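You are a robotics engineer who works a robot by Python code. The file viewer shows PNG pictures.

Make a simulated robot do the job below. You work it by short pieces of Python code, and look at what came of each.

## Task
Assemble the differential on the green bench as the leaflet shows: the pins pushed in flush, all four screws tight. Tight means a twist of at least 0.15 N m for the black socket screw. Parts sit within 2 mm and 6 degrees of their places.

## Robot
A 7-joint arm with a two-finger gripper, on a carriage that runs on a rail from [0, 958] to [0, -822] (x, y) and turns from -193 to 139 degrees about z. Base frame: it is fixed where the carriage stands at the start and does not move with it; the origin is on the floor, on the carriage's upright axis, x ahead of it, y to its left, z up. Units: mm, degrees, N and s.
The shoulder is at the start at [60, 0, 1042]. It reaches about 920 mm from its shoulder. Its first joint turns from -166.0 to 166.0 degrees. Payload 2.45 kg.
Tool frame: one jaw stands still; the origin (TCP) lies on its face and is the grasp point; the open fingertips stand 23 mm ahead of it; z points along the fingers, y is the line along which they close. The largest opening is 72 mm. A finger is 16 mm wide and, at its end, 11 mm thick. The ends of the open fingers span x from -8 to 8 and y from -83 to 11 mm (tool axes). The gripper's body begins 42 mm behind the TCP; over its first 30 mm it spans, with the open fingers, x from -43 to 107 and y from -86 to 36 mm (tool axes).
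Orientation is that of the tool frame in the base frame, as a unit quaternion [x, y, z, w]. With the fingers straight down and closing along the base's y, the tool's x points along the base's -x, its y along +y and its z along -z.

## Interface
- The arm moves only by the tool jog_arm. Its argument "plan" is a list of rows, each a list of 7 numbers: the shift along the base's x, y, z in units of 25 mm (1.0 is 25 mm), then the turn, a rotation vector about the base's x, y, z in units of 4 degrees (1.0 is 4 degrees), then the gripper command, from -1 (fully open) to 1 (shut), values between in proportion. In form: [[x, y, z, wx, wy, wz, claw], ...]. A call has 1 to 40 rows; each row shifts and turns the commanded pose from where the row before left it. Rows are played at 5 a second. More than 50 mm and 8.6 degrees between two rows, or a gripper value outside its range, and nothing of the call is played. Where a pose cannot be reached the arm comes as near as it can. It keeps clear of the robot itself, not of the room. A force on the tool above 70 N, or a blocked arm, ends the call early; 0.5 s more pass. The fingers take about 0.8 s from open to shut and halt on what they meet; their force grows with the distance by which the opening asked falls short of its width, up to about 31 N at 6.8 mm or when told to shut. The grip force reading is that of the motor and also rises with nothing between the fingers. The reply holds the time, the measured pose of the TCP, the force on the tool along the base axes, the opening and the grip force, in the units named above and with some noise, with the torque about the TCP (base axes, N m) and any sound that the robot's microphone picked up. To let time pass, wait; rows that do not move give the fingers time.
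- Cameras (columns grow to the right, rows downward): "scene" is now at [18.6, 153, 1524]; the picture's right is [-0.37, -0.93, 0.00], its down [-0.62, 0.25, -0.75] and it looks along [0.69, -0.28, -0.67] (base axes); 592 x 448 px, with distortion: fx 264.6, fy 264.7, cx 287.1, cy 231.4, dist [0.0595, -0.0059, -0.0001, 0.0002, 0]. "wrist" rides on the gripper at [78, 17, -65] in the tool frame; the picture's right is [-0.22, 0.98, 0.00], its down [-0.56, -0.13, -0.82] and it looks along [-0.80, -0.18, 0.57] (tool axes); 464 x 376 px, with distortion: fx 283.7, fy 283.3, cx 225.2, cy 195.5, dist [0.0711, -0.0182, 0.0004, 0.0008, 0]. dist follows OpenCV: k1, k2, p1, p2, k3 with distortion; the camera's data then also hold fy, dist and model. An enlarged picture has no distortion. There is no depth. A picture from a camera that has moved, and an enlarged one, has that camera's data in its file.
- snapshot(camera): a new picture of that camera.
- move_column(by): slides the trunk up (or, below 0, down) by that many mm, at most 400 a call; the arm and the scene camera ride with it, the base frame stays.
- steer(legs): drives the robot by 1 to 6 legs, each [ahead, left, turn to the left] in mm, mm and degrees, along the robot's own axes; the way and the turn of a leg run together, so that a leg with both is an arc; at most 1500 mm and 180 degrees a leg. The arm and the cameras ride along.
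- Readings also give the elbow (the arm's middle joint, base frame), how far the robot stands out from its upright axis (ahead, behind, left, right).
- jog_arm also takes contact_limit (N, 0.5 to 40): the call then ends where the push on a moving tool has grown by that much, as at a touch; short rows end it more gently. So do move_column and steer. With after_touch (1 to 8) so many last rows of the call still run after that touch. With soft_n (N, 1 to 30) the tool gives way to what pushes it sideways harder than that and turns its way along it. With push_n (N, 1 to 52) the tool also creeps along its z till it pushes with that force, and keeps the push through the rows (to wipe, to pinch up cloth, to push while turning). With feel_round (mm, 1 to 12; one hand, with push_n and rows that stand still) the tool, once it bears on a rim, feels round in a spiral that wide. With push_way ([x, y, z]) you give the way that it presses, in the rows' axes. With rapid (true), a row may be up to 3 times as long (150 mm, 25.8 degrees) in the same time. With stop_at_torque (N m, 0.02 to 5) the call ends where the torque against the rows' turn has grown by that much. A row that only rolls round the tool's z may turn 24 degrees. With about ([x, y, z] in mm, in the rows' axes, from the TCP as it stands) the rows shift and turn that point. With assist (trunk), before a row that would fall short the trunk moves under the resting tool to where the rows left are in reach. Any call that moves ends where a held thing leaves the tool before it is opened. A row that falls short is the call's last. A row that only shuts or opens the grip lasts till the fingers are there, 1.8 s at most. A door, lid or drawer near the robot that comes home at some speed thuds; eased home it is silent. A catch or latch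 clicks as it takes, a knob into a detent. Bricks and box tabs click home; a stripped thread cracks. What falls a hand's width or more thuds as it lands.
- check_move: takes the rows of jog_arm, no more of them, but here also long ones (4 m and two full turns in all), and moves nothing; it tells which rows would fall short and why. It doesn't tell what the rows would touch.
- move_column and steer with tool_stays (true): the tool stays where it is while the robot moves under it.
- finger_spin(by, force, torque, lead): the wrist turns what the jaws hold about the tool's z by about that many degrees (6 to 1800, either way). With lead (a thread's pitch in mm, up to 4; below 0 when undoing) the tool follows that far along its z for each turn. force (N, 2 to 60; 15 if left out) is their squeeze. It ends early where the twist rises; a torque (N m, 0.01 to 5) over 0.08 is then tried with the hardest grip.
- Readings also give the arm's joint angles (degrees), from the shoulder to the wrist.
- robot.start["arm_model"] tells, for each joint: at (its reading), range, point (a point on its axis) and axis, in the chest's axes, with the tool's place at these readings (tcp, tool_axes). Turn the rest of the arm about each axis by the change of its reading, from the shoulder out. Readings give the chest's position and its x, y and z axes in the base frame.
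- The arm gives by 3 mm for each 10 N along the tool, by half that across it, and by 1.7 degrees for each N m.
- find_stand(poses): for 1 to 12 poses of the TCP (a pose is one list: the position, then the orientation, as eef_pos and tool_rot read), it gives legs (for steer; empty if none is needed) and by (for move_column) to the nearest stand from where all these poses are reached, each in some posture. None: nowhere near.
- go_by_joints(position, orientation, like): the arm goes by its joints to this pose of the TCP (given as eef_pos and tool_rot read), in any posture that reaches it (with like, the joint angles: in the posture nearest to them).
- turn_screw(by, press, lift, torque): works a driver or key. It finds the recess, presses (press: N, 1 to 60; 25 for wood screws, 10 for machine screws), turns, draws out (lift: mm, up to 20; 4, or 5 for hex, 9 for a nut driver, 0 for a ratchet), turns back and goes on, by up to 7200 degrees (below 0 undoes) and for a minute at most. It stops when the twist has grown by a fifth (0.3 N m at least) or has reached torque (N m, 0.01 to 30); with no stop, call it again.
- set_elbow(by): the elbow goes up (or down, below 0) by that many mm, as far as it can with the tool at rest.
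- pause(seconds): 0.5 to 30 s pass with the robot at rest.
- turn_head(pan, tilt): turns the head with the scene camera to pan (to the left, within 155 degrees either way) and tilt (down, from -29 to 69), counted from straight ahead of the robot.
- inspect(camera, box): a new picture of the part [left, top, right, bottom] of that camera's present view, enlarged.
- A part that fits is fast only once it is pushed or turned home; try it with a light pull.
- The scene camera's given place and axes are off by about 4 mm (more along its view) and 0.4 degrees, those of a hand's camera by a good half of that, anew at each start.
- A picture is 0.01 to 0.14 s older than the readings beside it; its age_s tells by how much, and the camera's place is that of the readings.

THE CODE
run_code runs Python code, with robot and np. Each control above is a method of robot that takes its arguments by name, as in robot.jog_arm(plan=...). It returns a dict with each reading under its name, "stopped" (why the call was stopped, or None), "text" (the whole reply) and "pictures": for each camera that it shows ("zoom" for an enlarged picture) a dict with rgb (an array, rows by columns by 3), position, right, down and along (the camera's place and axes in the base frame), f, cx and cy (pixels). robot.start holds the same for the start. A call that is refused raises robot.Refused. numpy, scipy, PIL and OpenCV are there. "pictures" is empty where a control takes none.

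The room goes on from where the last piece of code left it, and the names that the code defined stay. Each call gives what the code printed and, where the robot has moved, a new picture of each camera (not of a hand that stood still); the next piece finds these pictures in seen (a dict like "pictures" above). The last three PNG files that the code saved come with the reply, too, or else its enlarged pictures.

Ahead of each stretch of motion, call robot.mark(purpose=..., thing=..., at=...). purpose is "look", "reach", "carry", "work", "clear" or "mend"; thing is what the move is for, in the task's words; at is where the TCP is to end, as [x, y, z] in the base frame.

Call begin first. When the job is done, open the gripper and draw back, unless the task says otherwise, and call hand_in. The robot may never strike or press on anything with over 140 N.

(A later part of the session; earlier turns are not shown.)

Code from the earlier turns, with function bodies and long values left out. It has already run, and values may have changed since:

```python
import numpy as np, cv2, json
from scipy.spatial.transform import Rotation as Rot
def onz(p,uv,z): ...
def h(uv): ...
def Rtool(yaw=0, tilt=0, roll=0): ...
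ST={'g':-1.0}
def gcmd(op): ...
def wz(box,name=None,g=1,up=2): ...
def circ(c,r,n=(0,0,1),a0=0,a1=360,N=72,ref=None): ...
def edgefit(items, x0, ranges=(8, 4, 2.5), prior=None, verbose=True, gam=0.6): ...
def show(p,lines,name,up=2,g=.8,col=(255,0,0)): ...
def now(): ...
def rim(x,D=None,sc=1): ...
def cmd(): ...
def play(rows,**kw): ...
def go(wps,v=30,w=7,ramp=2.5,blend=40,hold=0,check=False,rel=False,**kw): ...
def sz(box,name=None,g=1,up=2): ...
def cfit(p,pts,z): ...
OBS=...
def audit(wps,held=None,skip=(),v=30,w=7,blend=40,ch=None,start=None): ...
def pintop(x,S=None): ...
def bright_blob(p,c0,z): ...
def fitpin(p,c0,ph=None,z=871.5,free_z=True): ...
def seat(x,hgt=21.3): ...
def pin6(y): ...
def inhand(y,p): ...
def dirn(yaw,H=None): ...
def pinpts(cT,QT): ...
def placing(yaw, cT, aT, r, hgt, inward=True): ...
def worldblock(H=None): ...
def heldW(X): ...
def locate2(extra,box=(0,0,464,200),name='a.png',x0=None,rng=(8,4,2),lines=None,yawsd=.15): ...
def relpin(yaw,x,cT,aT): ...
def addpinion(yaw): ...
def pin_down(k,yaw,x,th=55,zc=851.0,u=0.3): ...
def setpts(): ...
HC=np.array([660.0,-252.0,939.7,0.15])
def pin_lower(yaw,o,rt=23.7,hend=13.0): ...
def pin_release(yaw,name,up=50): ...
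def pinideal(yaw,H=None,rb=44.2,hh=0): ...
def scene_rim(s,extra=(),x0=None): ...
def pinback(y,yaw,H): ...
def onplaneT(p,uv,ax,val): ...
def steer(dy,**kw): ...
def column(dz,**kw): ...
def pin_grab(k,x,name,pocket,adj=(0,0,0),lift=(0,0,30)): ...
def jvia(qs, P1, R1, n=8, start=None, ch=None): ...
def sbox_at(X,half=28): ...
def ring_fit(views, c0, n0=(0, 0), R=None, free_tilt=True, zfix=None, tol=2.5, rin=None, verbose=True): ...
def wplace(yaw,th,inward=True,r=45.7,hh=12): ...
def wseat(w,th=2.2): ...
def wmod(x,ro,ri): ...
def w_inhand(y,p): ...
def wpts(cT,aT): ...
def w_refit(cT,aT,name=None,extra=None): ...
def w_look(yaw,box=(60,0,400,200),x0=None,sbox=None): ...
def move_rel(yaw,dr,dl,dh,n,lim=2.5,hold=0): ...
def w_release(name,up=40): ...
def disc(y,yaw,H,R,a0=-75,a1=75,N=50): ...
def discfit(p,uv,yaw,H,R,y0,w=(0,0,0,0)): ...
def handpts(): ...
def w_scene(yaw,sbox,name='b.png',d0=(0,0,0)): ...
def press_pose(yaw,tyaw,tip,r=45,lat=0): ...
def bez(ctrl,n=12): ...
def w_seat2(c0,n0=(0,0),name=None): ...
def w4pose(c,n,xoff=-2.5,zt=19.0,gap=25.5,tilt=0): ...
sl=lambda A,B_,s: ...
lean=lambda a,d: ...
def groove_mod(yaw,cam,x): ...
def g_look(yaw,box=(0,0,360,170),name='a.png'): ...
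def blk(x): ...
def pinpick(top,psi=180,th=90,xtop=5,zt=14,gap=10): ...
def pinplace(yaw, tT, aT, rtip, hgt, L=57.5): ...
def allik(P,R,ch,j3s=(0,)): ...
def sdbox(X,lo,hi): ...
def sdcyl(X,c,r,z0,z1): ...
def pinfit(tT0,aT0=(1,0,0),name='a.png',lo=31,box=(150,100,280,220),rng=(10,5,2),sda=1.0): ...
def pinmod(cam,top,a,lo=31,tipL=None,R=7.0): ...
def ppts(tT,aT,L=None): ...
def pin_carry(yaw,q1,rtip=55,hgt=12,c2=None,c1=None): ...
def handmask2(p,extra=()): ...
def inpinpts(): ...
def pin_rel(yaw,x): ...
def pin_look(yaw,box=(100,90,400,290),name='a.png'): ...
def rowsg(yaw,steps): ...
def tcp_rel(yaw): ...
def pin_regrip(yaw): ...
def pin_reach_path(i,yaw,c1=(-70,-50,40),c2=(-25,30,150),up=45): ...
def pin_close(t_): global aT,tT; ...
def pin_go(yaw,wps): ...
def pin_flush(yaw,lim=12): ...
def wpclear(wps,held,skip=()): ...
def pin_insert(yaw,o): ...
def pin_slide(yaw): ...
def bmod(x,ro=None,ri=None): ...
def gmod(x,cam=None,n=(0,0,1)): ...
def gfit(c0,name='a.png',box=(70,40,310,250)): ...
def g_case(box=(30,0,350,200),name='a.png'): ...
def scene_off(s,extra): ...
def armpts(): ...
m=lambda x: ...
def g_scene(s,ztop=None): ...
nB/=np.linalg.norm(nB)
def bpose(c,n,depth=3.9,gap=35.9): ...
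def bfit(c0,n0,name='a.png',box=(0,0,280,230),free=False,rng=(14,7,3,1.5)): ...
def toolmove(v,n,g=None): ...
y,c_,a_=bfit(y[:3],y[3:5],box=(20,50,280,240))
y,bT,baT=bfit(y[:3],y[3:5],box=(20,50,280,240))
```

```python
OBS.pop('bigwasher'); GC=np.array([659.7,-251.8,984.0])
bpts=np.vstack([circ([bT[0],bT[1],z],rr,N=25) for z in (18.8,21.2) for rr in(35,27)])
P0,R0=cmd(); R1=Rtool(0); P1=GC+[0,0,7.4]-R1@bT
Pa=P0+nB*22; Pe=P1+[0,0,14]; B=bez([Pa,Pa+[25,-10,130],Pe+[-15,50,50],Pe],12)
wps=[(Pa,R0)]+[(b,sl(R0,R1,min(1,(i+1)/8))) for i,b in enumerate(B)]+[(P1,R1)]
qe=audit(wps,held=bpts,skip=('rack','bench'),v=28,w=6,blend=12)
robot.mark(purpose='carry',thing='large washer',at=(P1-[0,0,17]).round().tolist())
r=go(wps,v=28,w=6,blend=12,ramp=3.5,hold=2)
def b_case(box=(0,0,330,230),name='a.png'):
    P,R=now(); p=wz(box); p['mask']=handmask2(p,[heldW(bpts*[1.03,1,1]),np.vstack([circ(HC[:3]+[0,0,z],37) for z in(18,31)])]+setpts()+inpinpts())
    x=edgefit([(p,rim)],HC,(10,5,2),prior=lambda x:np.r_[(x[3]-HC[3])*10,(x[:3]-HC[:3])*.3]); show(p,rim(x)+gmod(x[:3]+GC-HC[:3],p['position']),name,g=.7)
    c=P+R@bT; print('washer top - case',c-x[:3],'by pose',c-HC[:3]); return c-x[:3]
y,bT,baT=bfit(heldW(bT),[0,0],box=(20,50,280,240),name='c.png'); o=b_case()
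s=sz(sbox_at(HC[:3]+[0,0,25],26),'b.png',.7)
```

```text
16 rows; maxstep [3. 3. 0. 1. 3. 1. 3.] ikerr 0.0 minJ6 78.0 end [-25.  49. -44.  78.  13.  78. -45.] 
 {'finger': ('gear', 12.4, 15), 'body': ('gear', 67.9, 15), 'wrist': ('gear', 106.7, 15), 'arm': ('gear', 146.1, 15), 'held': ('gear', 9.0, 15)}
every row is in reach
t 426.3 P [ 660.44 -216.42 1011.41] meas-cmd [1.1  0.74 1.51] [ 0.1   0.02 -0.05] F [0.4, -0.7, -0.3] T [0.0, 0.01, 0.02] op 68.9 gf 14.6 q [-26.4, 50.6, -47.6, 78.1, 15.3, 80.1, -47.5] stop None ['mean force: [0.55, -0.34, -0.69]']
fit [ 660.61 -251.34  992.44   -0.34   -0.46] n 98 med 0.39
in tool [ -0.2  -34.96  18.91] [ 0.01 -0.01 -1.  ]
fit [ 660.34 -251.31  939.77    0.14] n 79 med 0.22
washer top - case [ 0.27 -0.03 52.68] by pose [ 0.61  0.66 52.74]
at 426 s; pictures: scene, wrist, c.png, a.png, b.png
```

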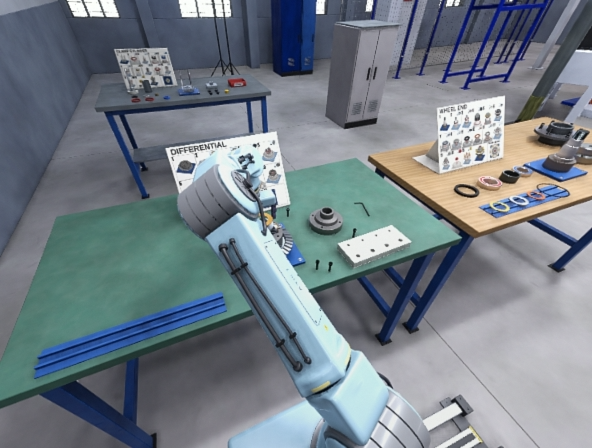

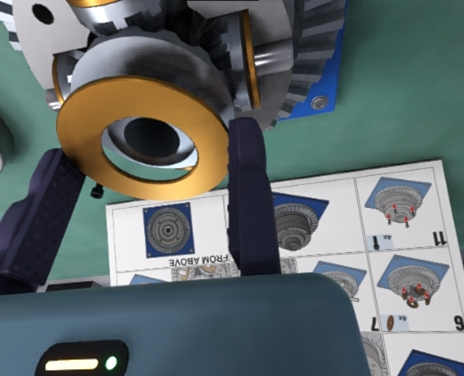

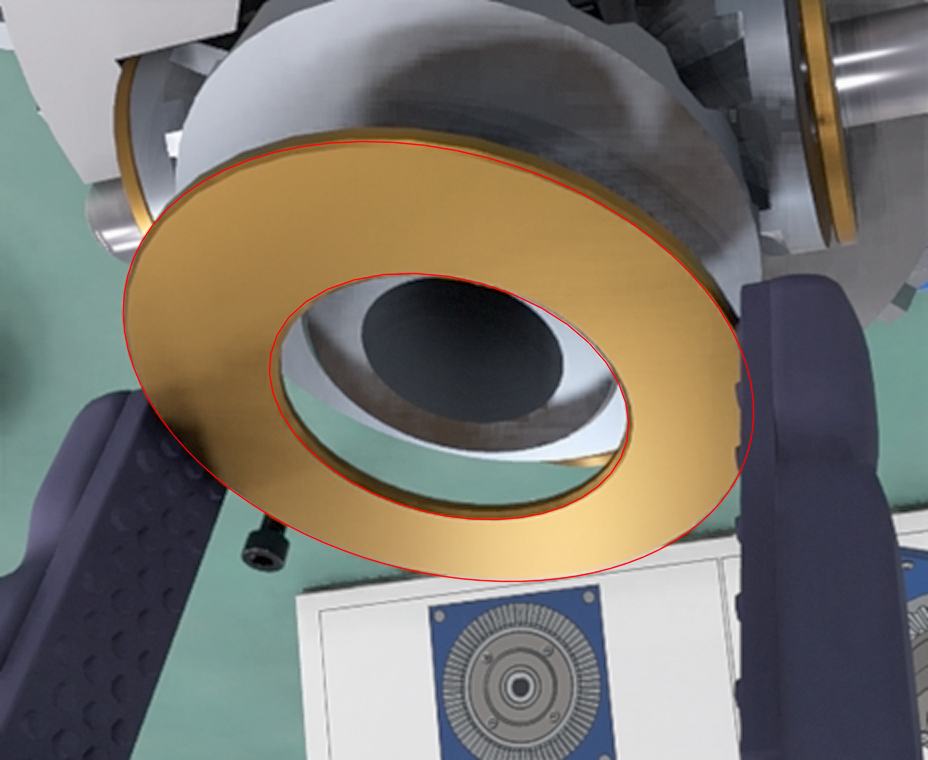

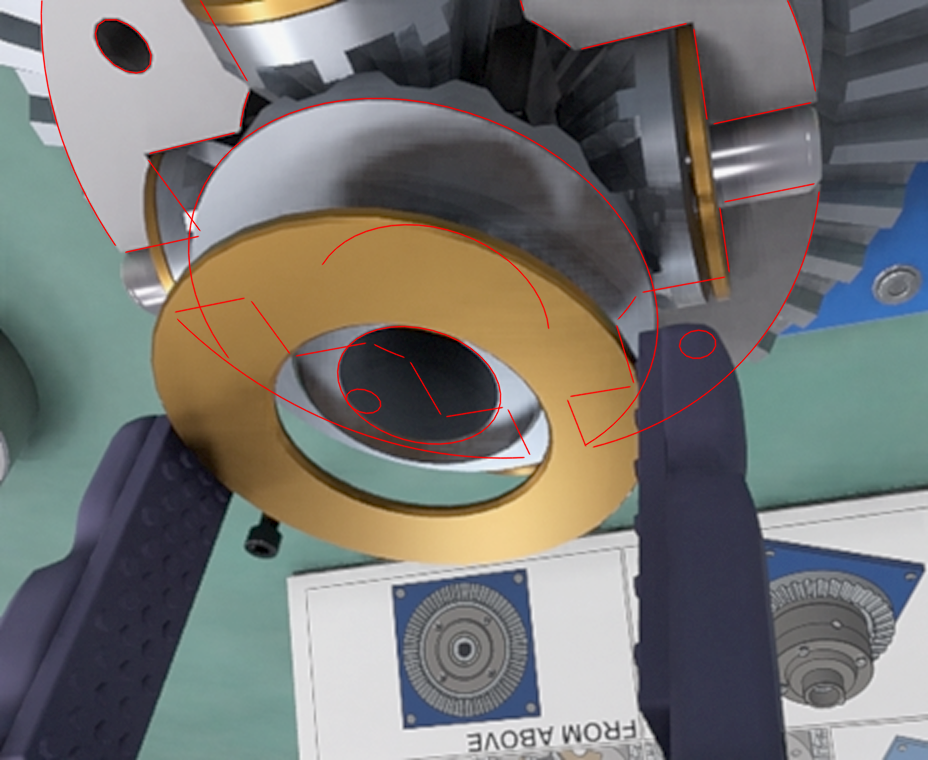

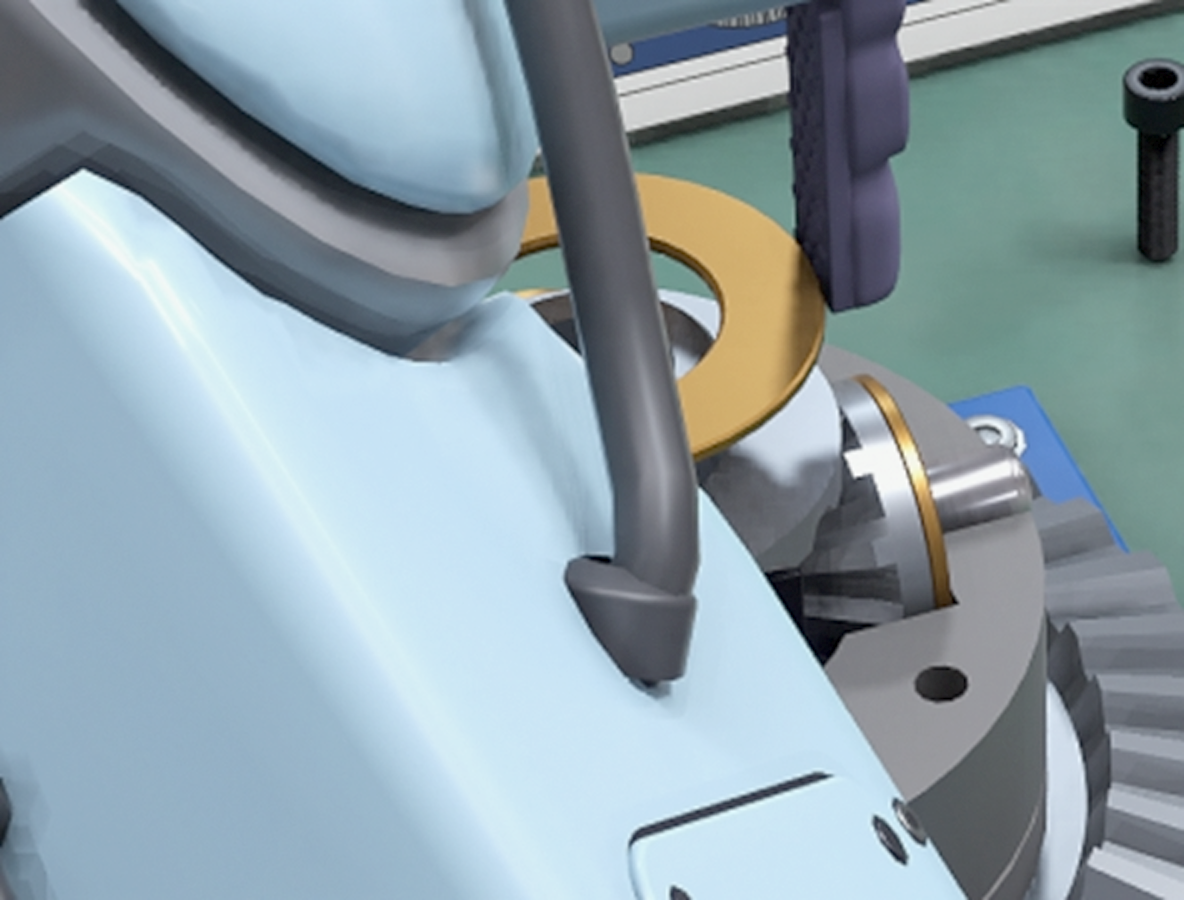

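```python
r=play(move_rel(0,-.6,0.1,-4,2)+move_rel(0,0,0,-6,6)+move_rel(0,0,0,-9.5,6),contact_limit=2.5)
y,c_,a_=bfit(heldW(bT),[0,0],box=(20,50,280,240),name='c.png'); o=b_case()
```

```text
t 429.8 P [ 659.16 -216.    992.63] meas-cmd [0.04 0.8  1.7 ] [ 0.02 -0.02 -0.01] F [-0.2, -0.4, 0.8] T [0.02, 0.01, -0.02] op 68.9 gf 14.3 q [-26.3, 51.5, -46.8, 79.6, 17.1, 77.3, -47.2] stop stopped in row 14: the force on the tool changed by as much as was asked; the commanded pose now lies on the row's line, as far along as the tool got []
fit [ 659.45 -250.75  973.84    0.47   -0.04] n 80 med 0.31
in tool [ -0.29 -34.76  18.77] [-0.01 -0.   -1.  ]
fit [ 660.28 -251.42  939.25    0.14] n 82 med 0.22
washer top - case [-0.92  0.47 34.46] by pose [-0.63  1.06 34.  ]
at 430 s; pictures: scene, wrist, c.png, a.png
```

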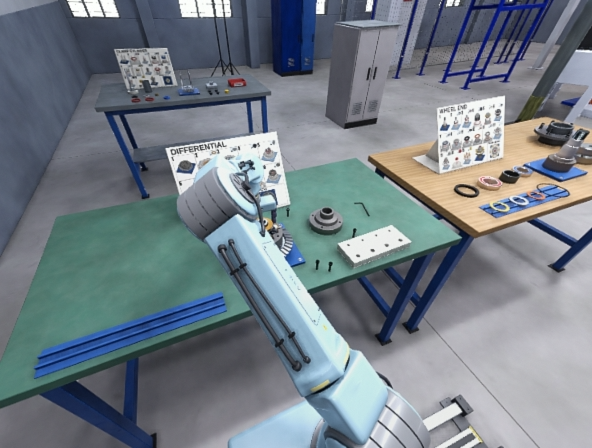

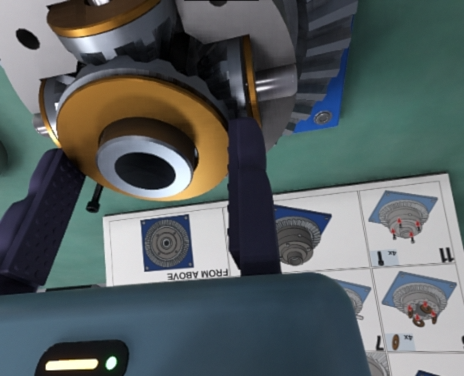

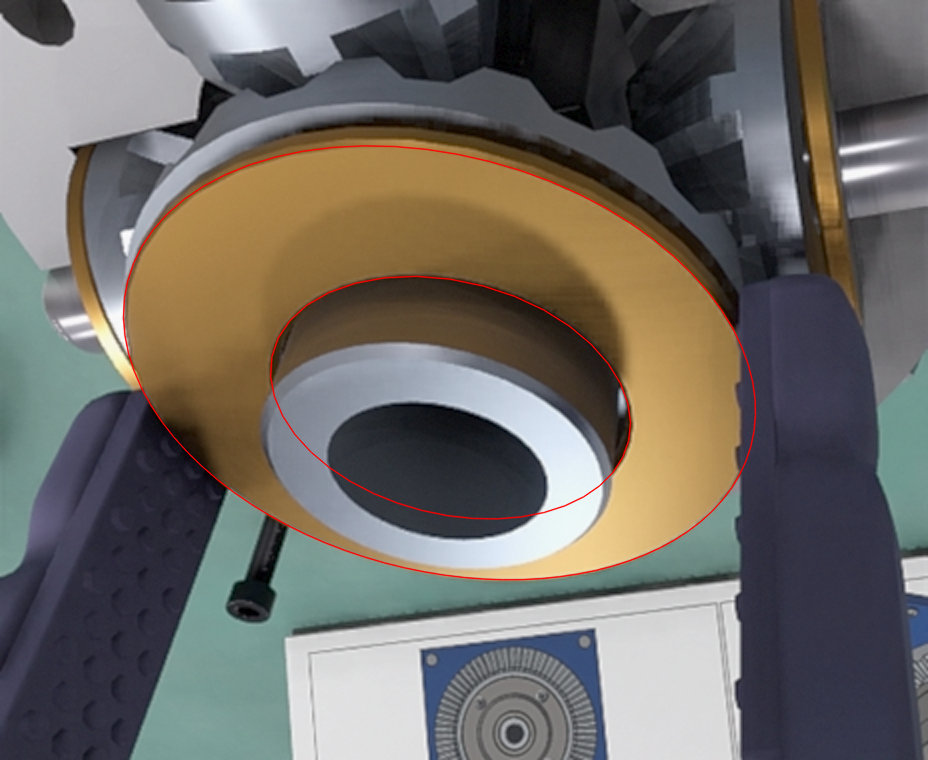

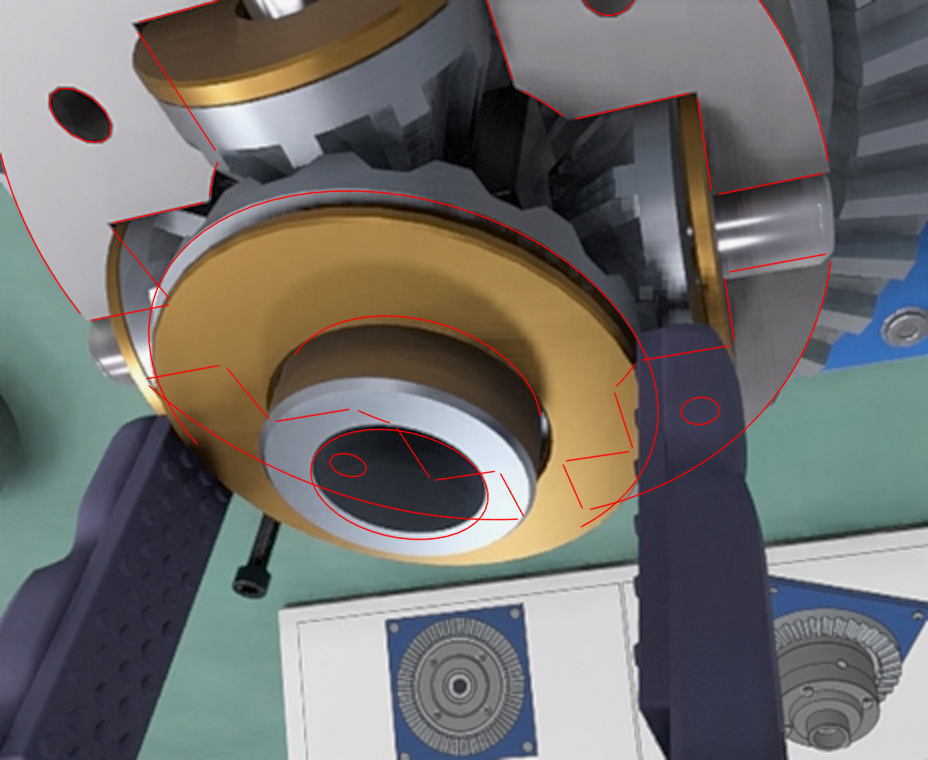

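```python
robot.mark(purpose='clear',thing='large washer',at=(cmd()[0]+[0,0,35]).round().tolist())
r=play([[0,0,0,0,0,0,-1],[0,1.0/25,0.5/25,0,0,0,-1],[0,0,0,0,0,0,-1]])
p=wz([20,50,280,240],'a.png',.7)
sc=sz(sbox_at([709,-523,885],26),'b.png',.7)
```

```text
t 430.6 P [ 658.48 -214.88  994.28] meas-cmd [-0.86  0.15  1.44] [ 0.    0.01 -0.01] F [0.0, 0.2, 0.2] T [0.03, 0.0, 0.0] op 72.3 gf 0.0 q [-26.5, 51.4, -46.8, 79.7, 17.0, 77.3, -47.1] stop None []
at 431 s; pictures: scene, wrist, a.png, b.png
```

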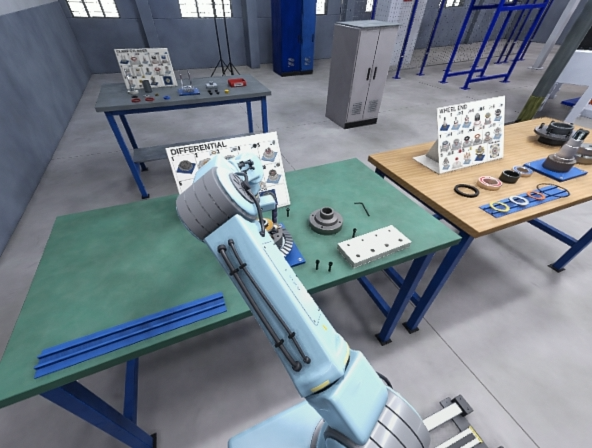

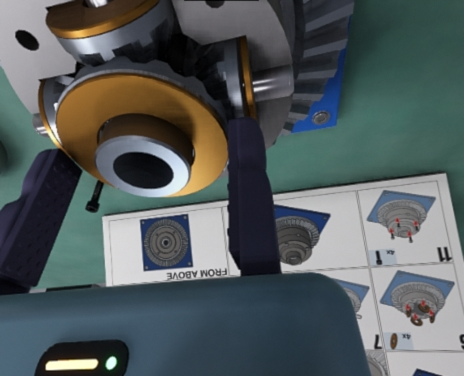

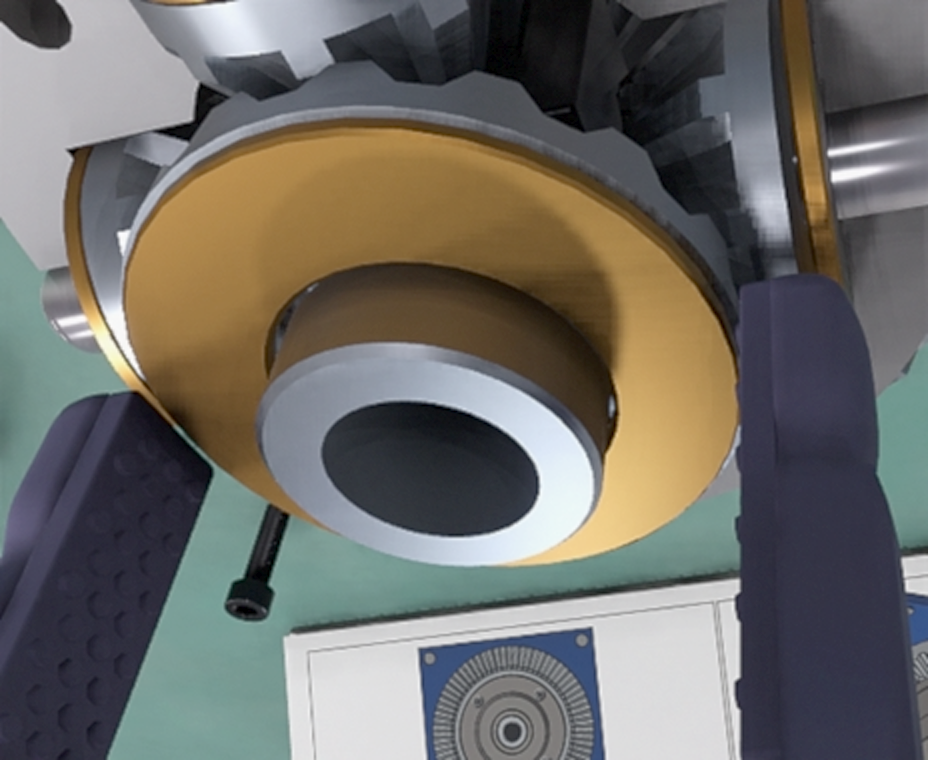

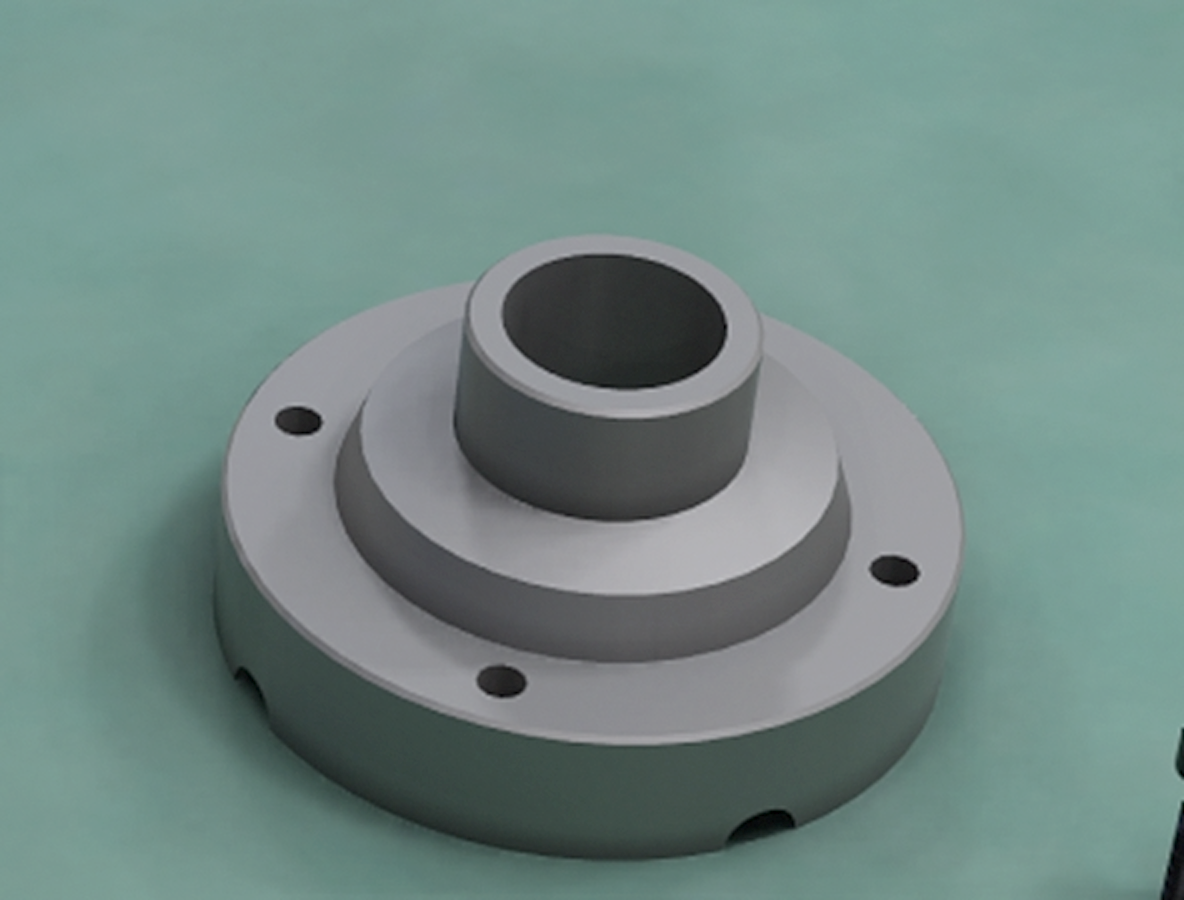

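```python
CV=dict(hf=27.5,r1=45.5,r2=42,hs=42,rh=26,ht=68,rb=19.5,rhole=4.3)
def cover_lines(c,yaw,cam,D,n=(0,0,1),bottom=True):
    n=np.array(n,float); n/=np.linalg.norm(n); c=np.array(c,float); v=cam-c; v-=n*(v@n); dist=np.linalg.norm(v); v/=dist
    ex=np.array([np.cos(np.radians(yaw)),np.sin(np.radians(yaw)),0]); ex-=n*(ex@n); ex/=np.linalg.norm(ex); ey=np.cross(n,ex)
    L=[circ(c+n*D['ht'],D['rb'],n,N=40),circ(c+n*D['hs'],D['rh'],n,-60,60,20,v),circ(c+n*D['hs'],D['r2'],n,-100,100,40,v),circ(c+n*D['hf'],D['r1'],n,-75,75,36,v)]
    L+=[circ(c+n*(D['hf']-1),65.2,n,a0,a1,24,v) for a0,a1 in((95,135),(-135,-95))]
    if bottom: L+=[circ(c,65.2,n,-60,60,40,v)]
    H=[c+n*D['hf']+38.45*(a*ex+b*ey) for a in(1,-1) for b in(1,-1)]
    return L,[circ(x,D['rhole'],n,N=24) for x in H]
keys=list(CV)
def m(x):
    D=dict(zip(keys,x[3:])); L,H=cover_lines([x[0],x[1],850],x[2],sc['position'],D); return L+[H[0],H[2],H[3]]
for z in (876,878): print(z,onz(sc,h([(298,421),(501,682),(894,571)]),z).round(1).tolist())
print(cfit(sc,[(215,600),(290,742),(450,833),(630,860),(850,790),(925,722)],850))
xc=edgefit([(sc,m)],np.r_[709,-523,0,[CV[k] for k in keys]],(14,8,4,2)); show(sc,m(xc),'b.png',g=.7); print(dict(zip(keys,xc[3:].round(1))))
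```

```text
876 [[748.1, -484.3, 876.0], [670.5, -485.1, 876.0], [670.9, -562.5, 876.0]]
878 [[745.9, -483.1, 878.0], [668.5, -483.8, 878.0], [669.0, -561.0, 878.0]]
(array([ 708.12, -522.7 ,   65.41]), 0.61)
fit [ 707.41 -522.12    0.44   28.04   45.5    41.75   40.19   22.67   66.94   19.26    4.16] n 296 med 0.25
{'hf': np.float64(28.0), 'r1': np.float64(45.5), 'r2': np.float64(41.8), 'hs': np.float64(40.2), 'rh': np.float64(22.7), 'ht': np.float64(66.9), 'rb': np.float64(19.3), 'rhole': np.float64(4.2)}
at 431 s; pictures: b.png
```

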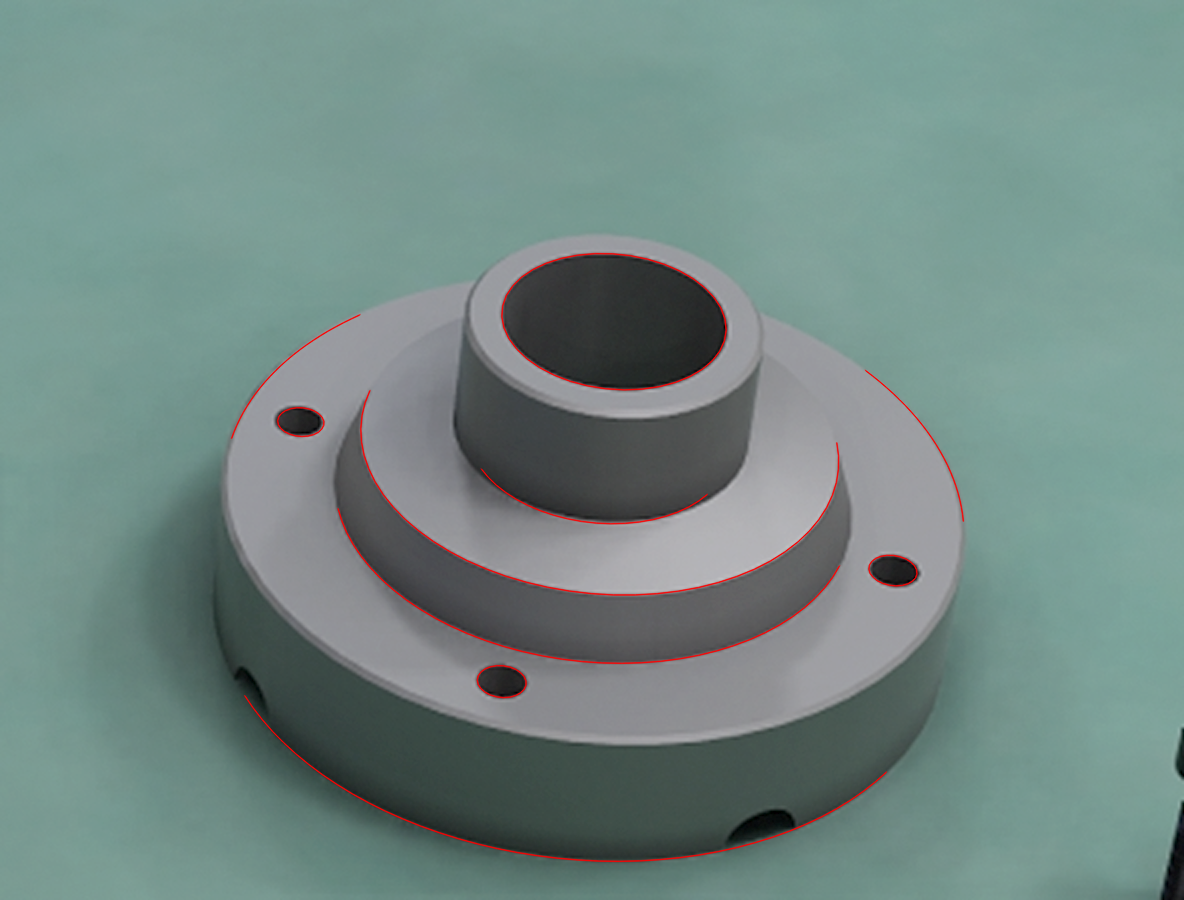

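```python
CV=dict(zip(keys,xc[3:])); CV['rh']=25.8; CC=np.array([707.4,-522.1,850.]); CY=0.44
Rp=Rtool(0); Pp=CC+[0,0,67-21]-Rp@np.array([0,-30,23.]); Ph=Pp+[0,0,32]
P0,R0=cmd(); Pa=P0+[0,0.3,28]; B=bez([Pa,Pa+[10,-70,25],Ph+[0,20,90],Ph],12)
wps=[(Pa,R0)]+[(b,Rp,gcmd(66)) for b in B]
qe=audit(wps,v=30,w=7,blend=10)
robot.mark(purpose='reach',thing='cover',at=Pp.round().tolist())
r=go(wps,v=30,w=7,blend=10,ramp=3.5,hold=1)
def cfit2(c0,yaw0,name='a.png',box=(0,0,380,260),tilt=False,rng=(14,7,3,1.5),n0=(0,0),bottom=False):
    p=wz(box); p['mask']=handmask2(p)
    def m(x):
        L,H=cover_lines(x[:3],x[3],p['position'],CV,[np.tan(np.radians(x[4])),np.tan(np.radians(x[5])),1],bottom)
        H.sort(key=lambda c:np.linalg.norm(c.mean(0)-p['position'])); return [L[0],L[2],L[3]]+L[4:]+H[:2]
    x=edgefit([(p,m)],np.r_[c0,yaw0,n0],rng,prior=lambda x:(x[4:]-n0)*(.3 if tilt else 30)); show(p,m(x),name,g=.7)
    n=np.array([np.tan(np.radians(x[4])),np.tan(np.radians(x[5])),1]); n/=np.linalg.norm(n)
    print('in tool: top',p['R'].T@(x[:3]+n*CV['ht']-p['P']),'axis',p['R'].T@n); return x,p
x,p=cfit2(CC,CY)
s=sz(sbox_at(HC[:3]+[0,0,15],28),'b.png',.7)
```

```text
14 rows; maxstep [4. 3. 0. 4. 2. 2. 3.] ikerr 0.0 minJ6 78.0 end [  7.  69. -47.  46.  16.  93. -67.] 
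 {'finger': ('gear', 5.9, 0), 'body': ('gear', 56.9, 0), 'wrist': ('gear', 96.1, 0), 'arm': ('gear', 135.4, 0)}
every row is in reach
t 434.1 P [ 707.97 -491.4   951.93] meas-cmd [0.71 0.88 1.16] [ 0.08 -0.01 -0.  ] F [-0.3, 0.1, 0.1] T [-0.04, 0.01, 0.04] op 66.1 gf 0.1 q [8.9, 67.6, -41.6, 45.5, 11.7, 91.9, -65.0] stop None []
fit [ 708.43 -523.13  848.31    0.47    0.     -0.01] n 130 med 0.24
in tool: top [ -0.46 -31.79  36.63] axis [-0.  0. -1.]
at 434 s; pictures: scene, wrist, a.png, b.png
```

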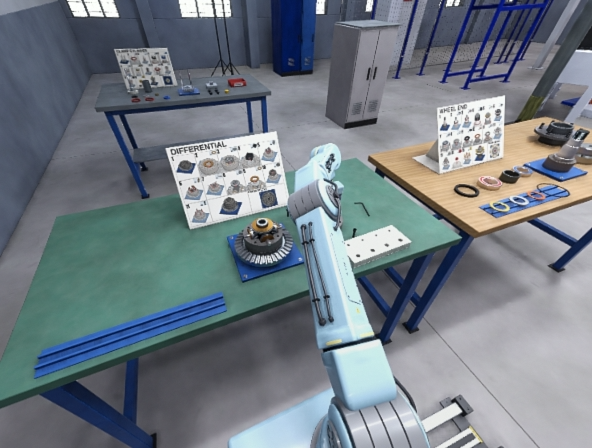

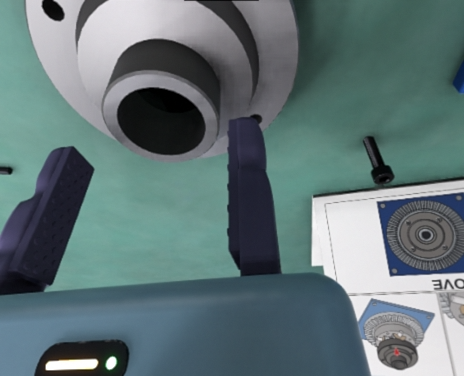

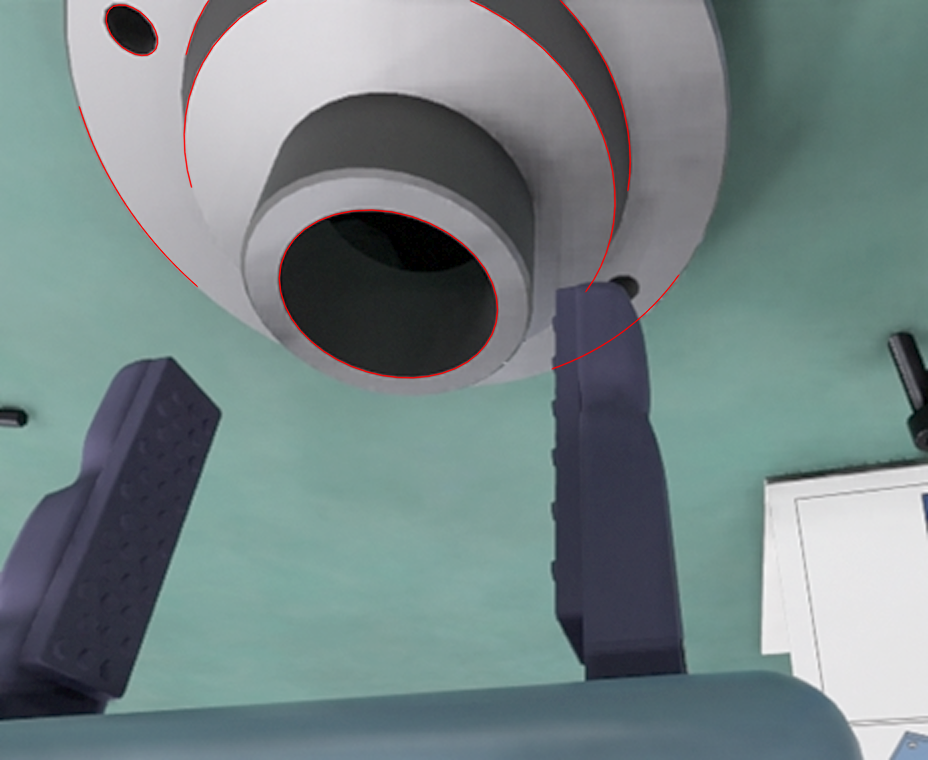

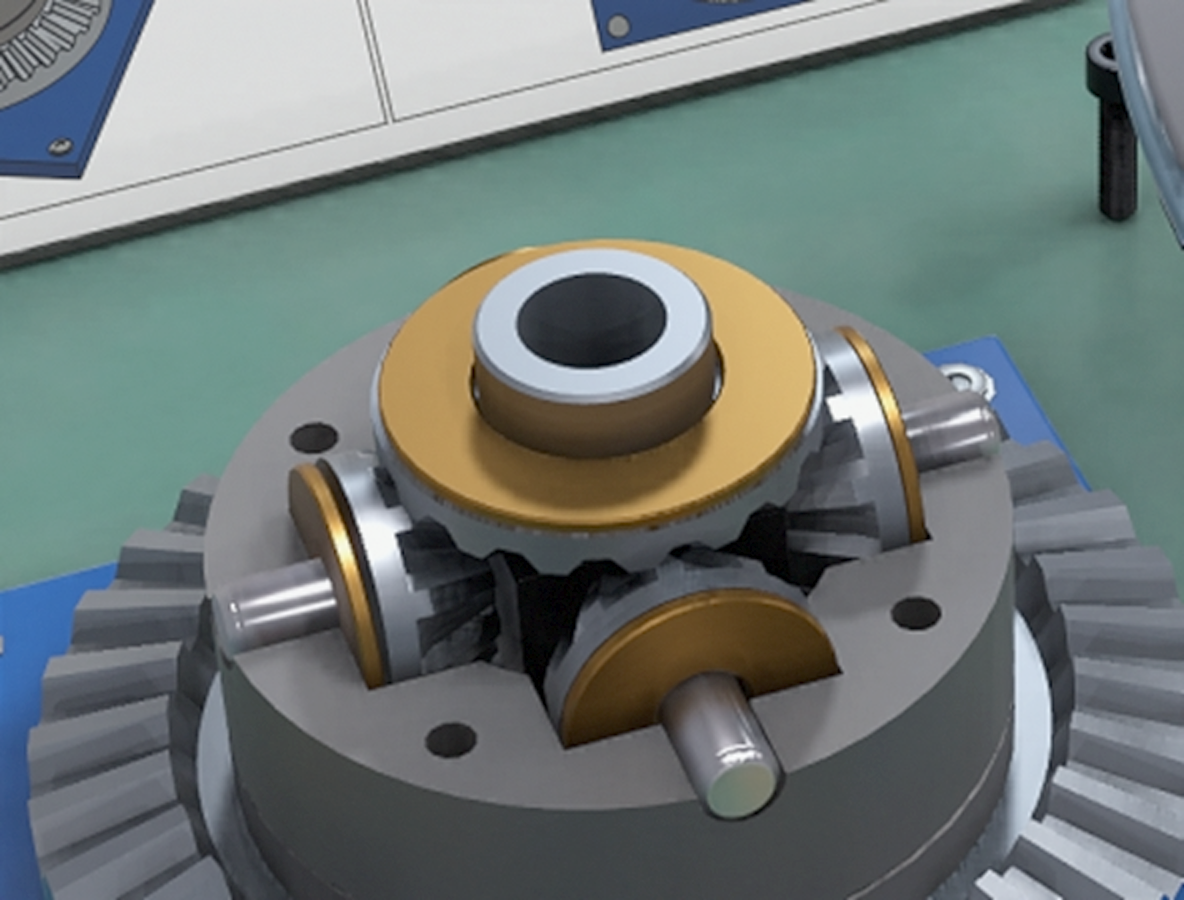

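```python
r=play(toolmove([.3,-3.0,12],2)+toolmove([0,0,18],3)+toolmove([0,0,3],2)+toolmove([0,0,0],1),contact_limit=4)
x,p=cfit2(x[:3],x[3],name='b.png'); c=p['R'].T@(x[:3]+[0,0,CV['ht']]-p['P'])
dv=np.array([c[0]+.8,c[1]+.4+25.9,0]); print(dv)
if np.linalg.norm(dv)<5 and not r['stopped']:
    rows=toolmove(dv,3); 
    for a,o in zip(rows,(62,59,56)): a=a[:6]+[gcmd(o)]
    r=play([a[:6]+[gcmd(o)] for a,o in zip(rows,(62,59,56))]+[[0,0,0,0,0,0,g] for g in(gcmd(53),gcmd(47),1,1)])
    x,p=cfit2(x[:3],x[3])
```

```text
t 436.1 P [ 707.77 -496.08  917.47] meas-cmd [ 0.7  -1.39 -0.88] [0.04 0.05 0.04] F [0.0, -0.5, 0.0] T [0.01, 0.01, 0.01] op 66.1 gf 0.1 q [9.4, 69.9, -40.4, 46.4, 13.7, 87.7, -64.0] stop None []
fit [ 708.5  -522.85  848.91    0.47    0.     -0.  ] n 167 med 0.24
in tool: top [ -0.72 -26.78   1.59] axis [ 0.  0. -1.]
[ 0.08 -0.48  0.  ]
t 438.1 P [ 708.1  -496.6   917.65] meas-cmd [ 1.09 -1.19 -0.49] [ 0.05 -0.01  0.03] F [-0.5, 1.0, 0.4] T [-0.16, -0.28, -0.07] op 51.3 gf 30.3 q [9.6, 70.1, -40.4, 45.8, 13.6, 88.0, -64.0] stop None ['mean force: [0.38, 1.04, 0.15]']
fit [ 707.98 -522.83  849.21    0.45    0.     -0.  ] n 156 med 0.25
in tool: top [  0.13 -26.24   1.46] axis [-0.  0. -1.]
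at 438 s; pictures: scene, wrist, b.png, a.png
```

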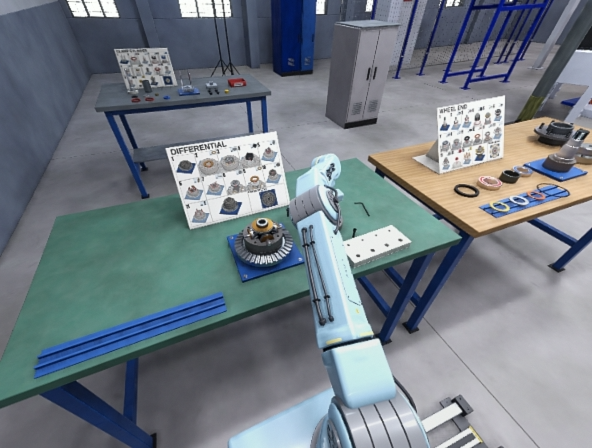

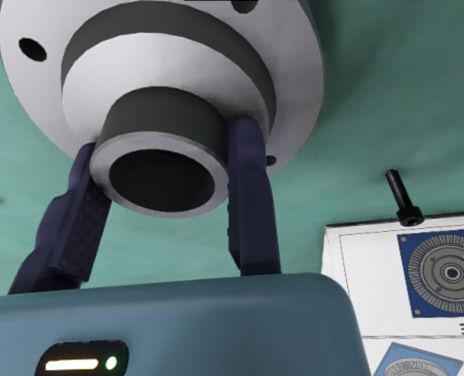

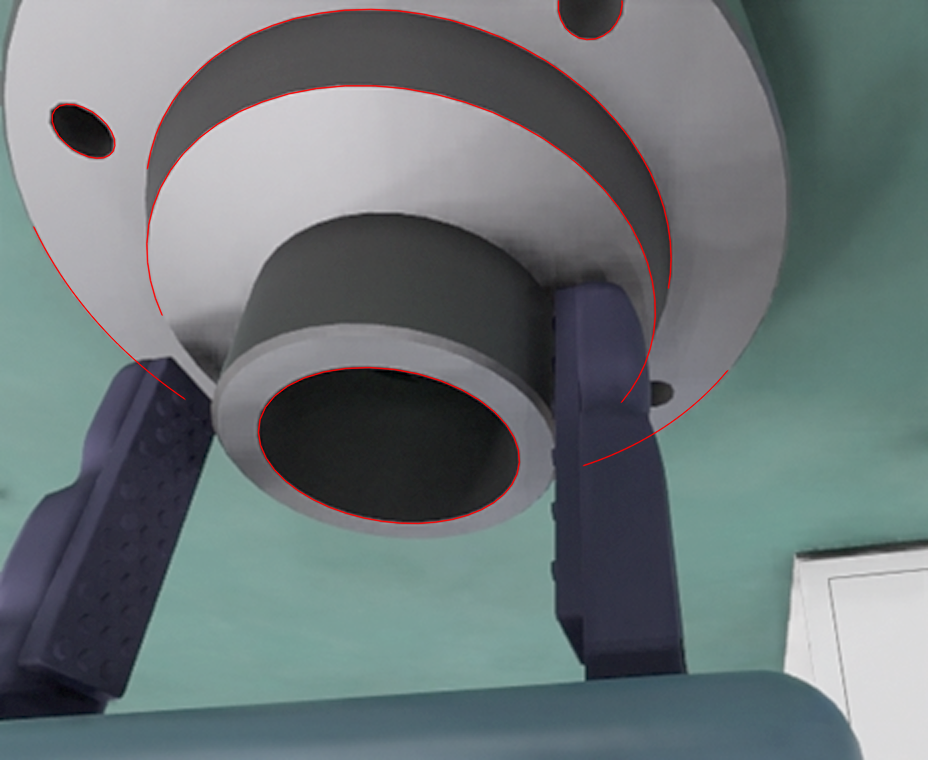

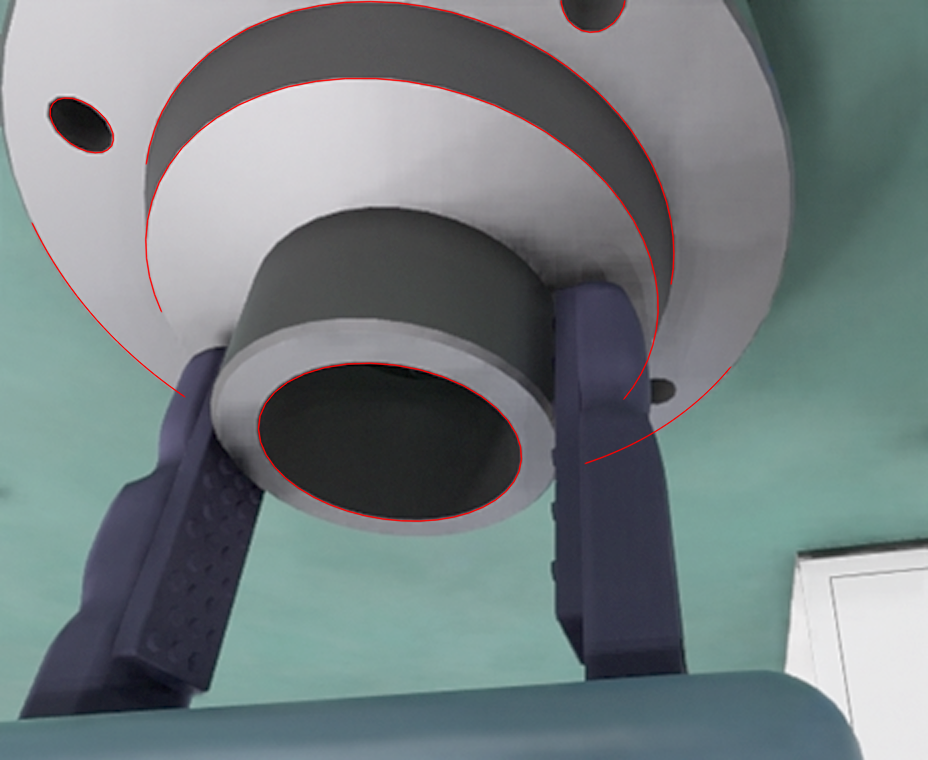

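```python
robot.mark(purpose='carry',thing='cover',at=[660,-226,1007])
r=play([[0,0,d/25,0,0,0,1] for d in (2,4,6,6,4,2,0,0)])
x,p=cfit2(x[:3]+(now()[0]-p['P']),x[3],tilt=True)
```

```text
t 440.5 P [ 706.9  -496.31  941.75] meas-cmd [-0.62 -0.61 -0.27] [ 0.    0.25 -0.06] F [-0.2, 0.1, -18.4] T [0.47, 0.0, 0.0] op 51.3 gf 30.5 q [9.5, 68.1, -40.5, 45.8, 11.5, 90.5, -64.5] stop None ['mean force: [-0.07, 0.22, -18.95]']
fit [ 706.52 -522.55  873.38    0.38    0.14    0.  ] n 156 med 0.24
in tool: top [  0.18 -26.23   1.41] axis [ 0.  0. -1.]
at 440 s; pictures: scene, wrist, a.png
```

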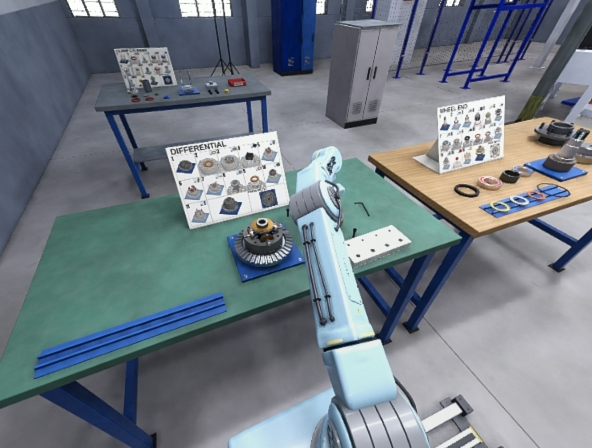

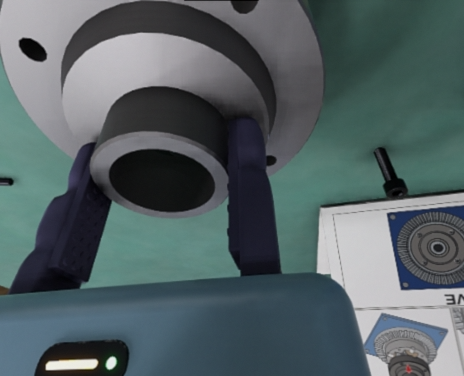

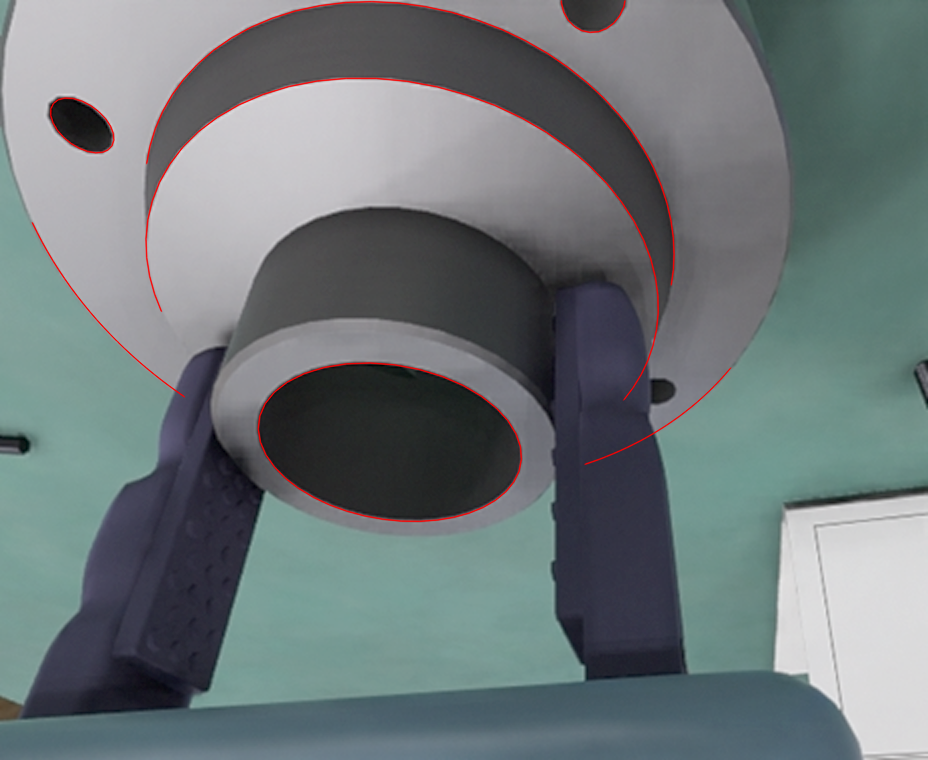

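```python
kT=np.array([0.5,-25.9,68.0]); OBS.pop('cover')   # centre of the cover's bottom face in the tool frame
kpts=np.vstack([circ([kT[0],kT[1],z],rr,N=37) for z,rr in((68,65.2),(40,65.2),(68,45))])
dyaw=HC[3]-0.05-x[3]
P0,R0=cmd(); R1=Rot.from_euler('z',dyaw,degrees=True).as_matrix()@Rtool(0); P1=np.array([660.2,-251.7,939.7+34])-R1@kT
Pe=P1+[0,0,22]; B=bez([P0,P0+[-15,15,150],Pe+[0,-90,45],Pe],14)
wps=[(b,sl(R0,R1,(i+1)/14)) for i,b in enumerate(B)]+[(P1,R1)]
qe=audit(wps,held=kpts,skip=('bench',),v=22,w=6,blend=12); print(wpclear(wps,kpts,('bench',)))
```

```text
20 rows; maxstep [2. 2. 0. 2. 2. 2. 2.] ikerr 0.0 minJ6 81.0 end [-22.  46. -41.  76.   7.  81. -43.] 
 {'finger': ('gear', 34.4, 19), 'body': ('gear', 99.4, 19), 'wrist': ('gear', 137.5, 19), 'arm': ('gear', 167.7, 0), 'held': ('gear', 9.3, 19)}
every row is in reach
[51.2, 63.9, 82.1, 93.9, 91.0, 82.2, 69.0, 58.4, 45.3, 33.9, 31.1, 26.7, 20.9, 26.8, 9.3]
at 440 s; pictures: scene, wrist
```

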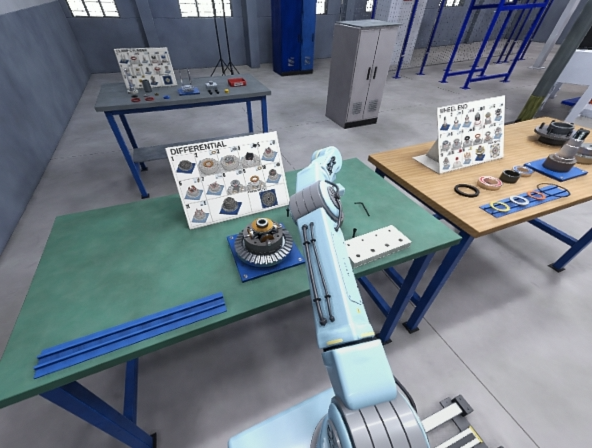

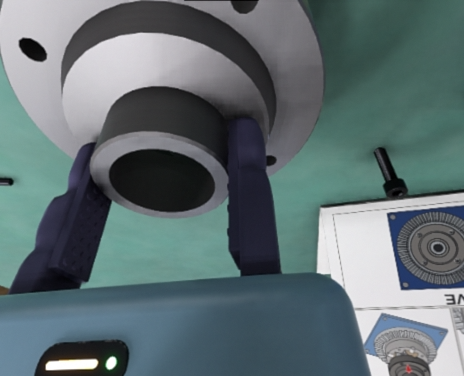

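```python
r=go(wps,v=22,w=6,blend=12,ramp=4,hold=3)
x,p=cfit2(heldW(kT),HC[3],tilt=True); print('cover - case by pose',x[:3]-HC[:3],x[3:])
SB=sbox_at(HC[:3]+[0,0,30],34); s=sz(SB,'b.png',.7); print(r['elbow'])
```

```text
t 445.5 P [ 659.16 -225.32 1041.56] meas-cmd [-2.08  0.61 -0.17] [-0.11  0.29  0.31] F [-0.6, 0.7, -17.9] T [0.5, -0.02, 0.0] op 51.3 gf 31.1 q [-25.3, 48.2, -47.5, 76.0, 11.0, 84.3, -47.9] stop None ['mean force: [-0.17, -0.17, -18.35]']
fit [ 658.73 -251.73  973.23    0.46    0.24    0.14] n 156 med 0.25
in tool: top [  0.15 -26.24   1.44] axis [ 0.  0. -1.]
cover - case by pose [-1.27  0.27 33.53] [0.46 0.24 0.14]
[359.2, -119.4, 1302.0]
at 446 s; pictures: scene, wrist, a.png, b.png
```

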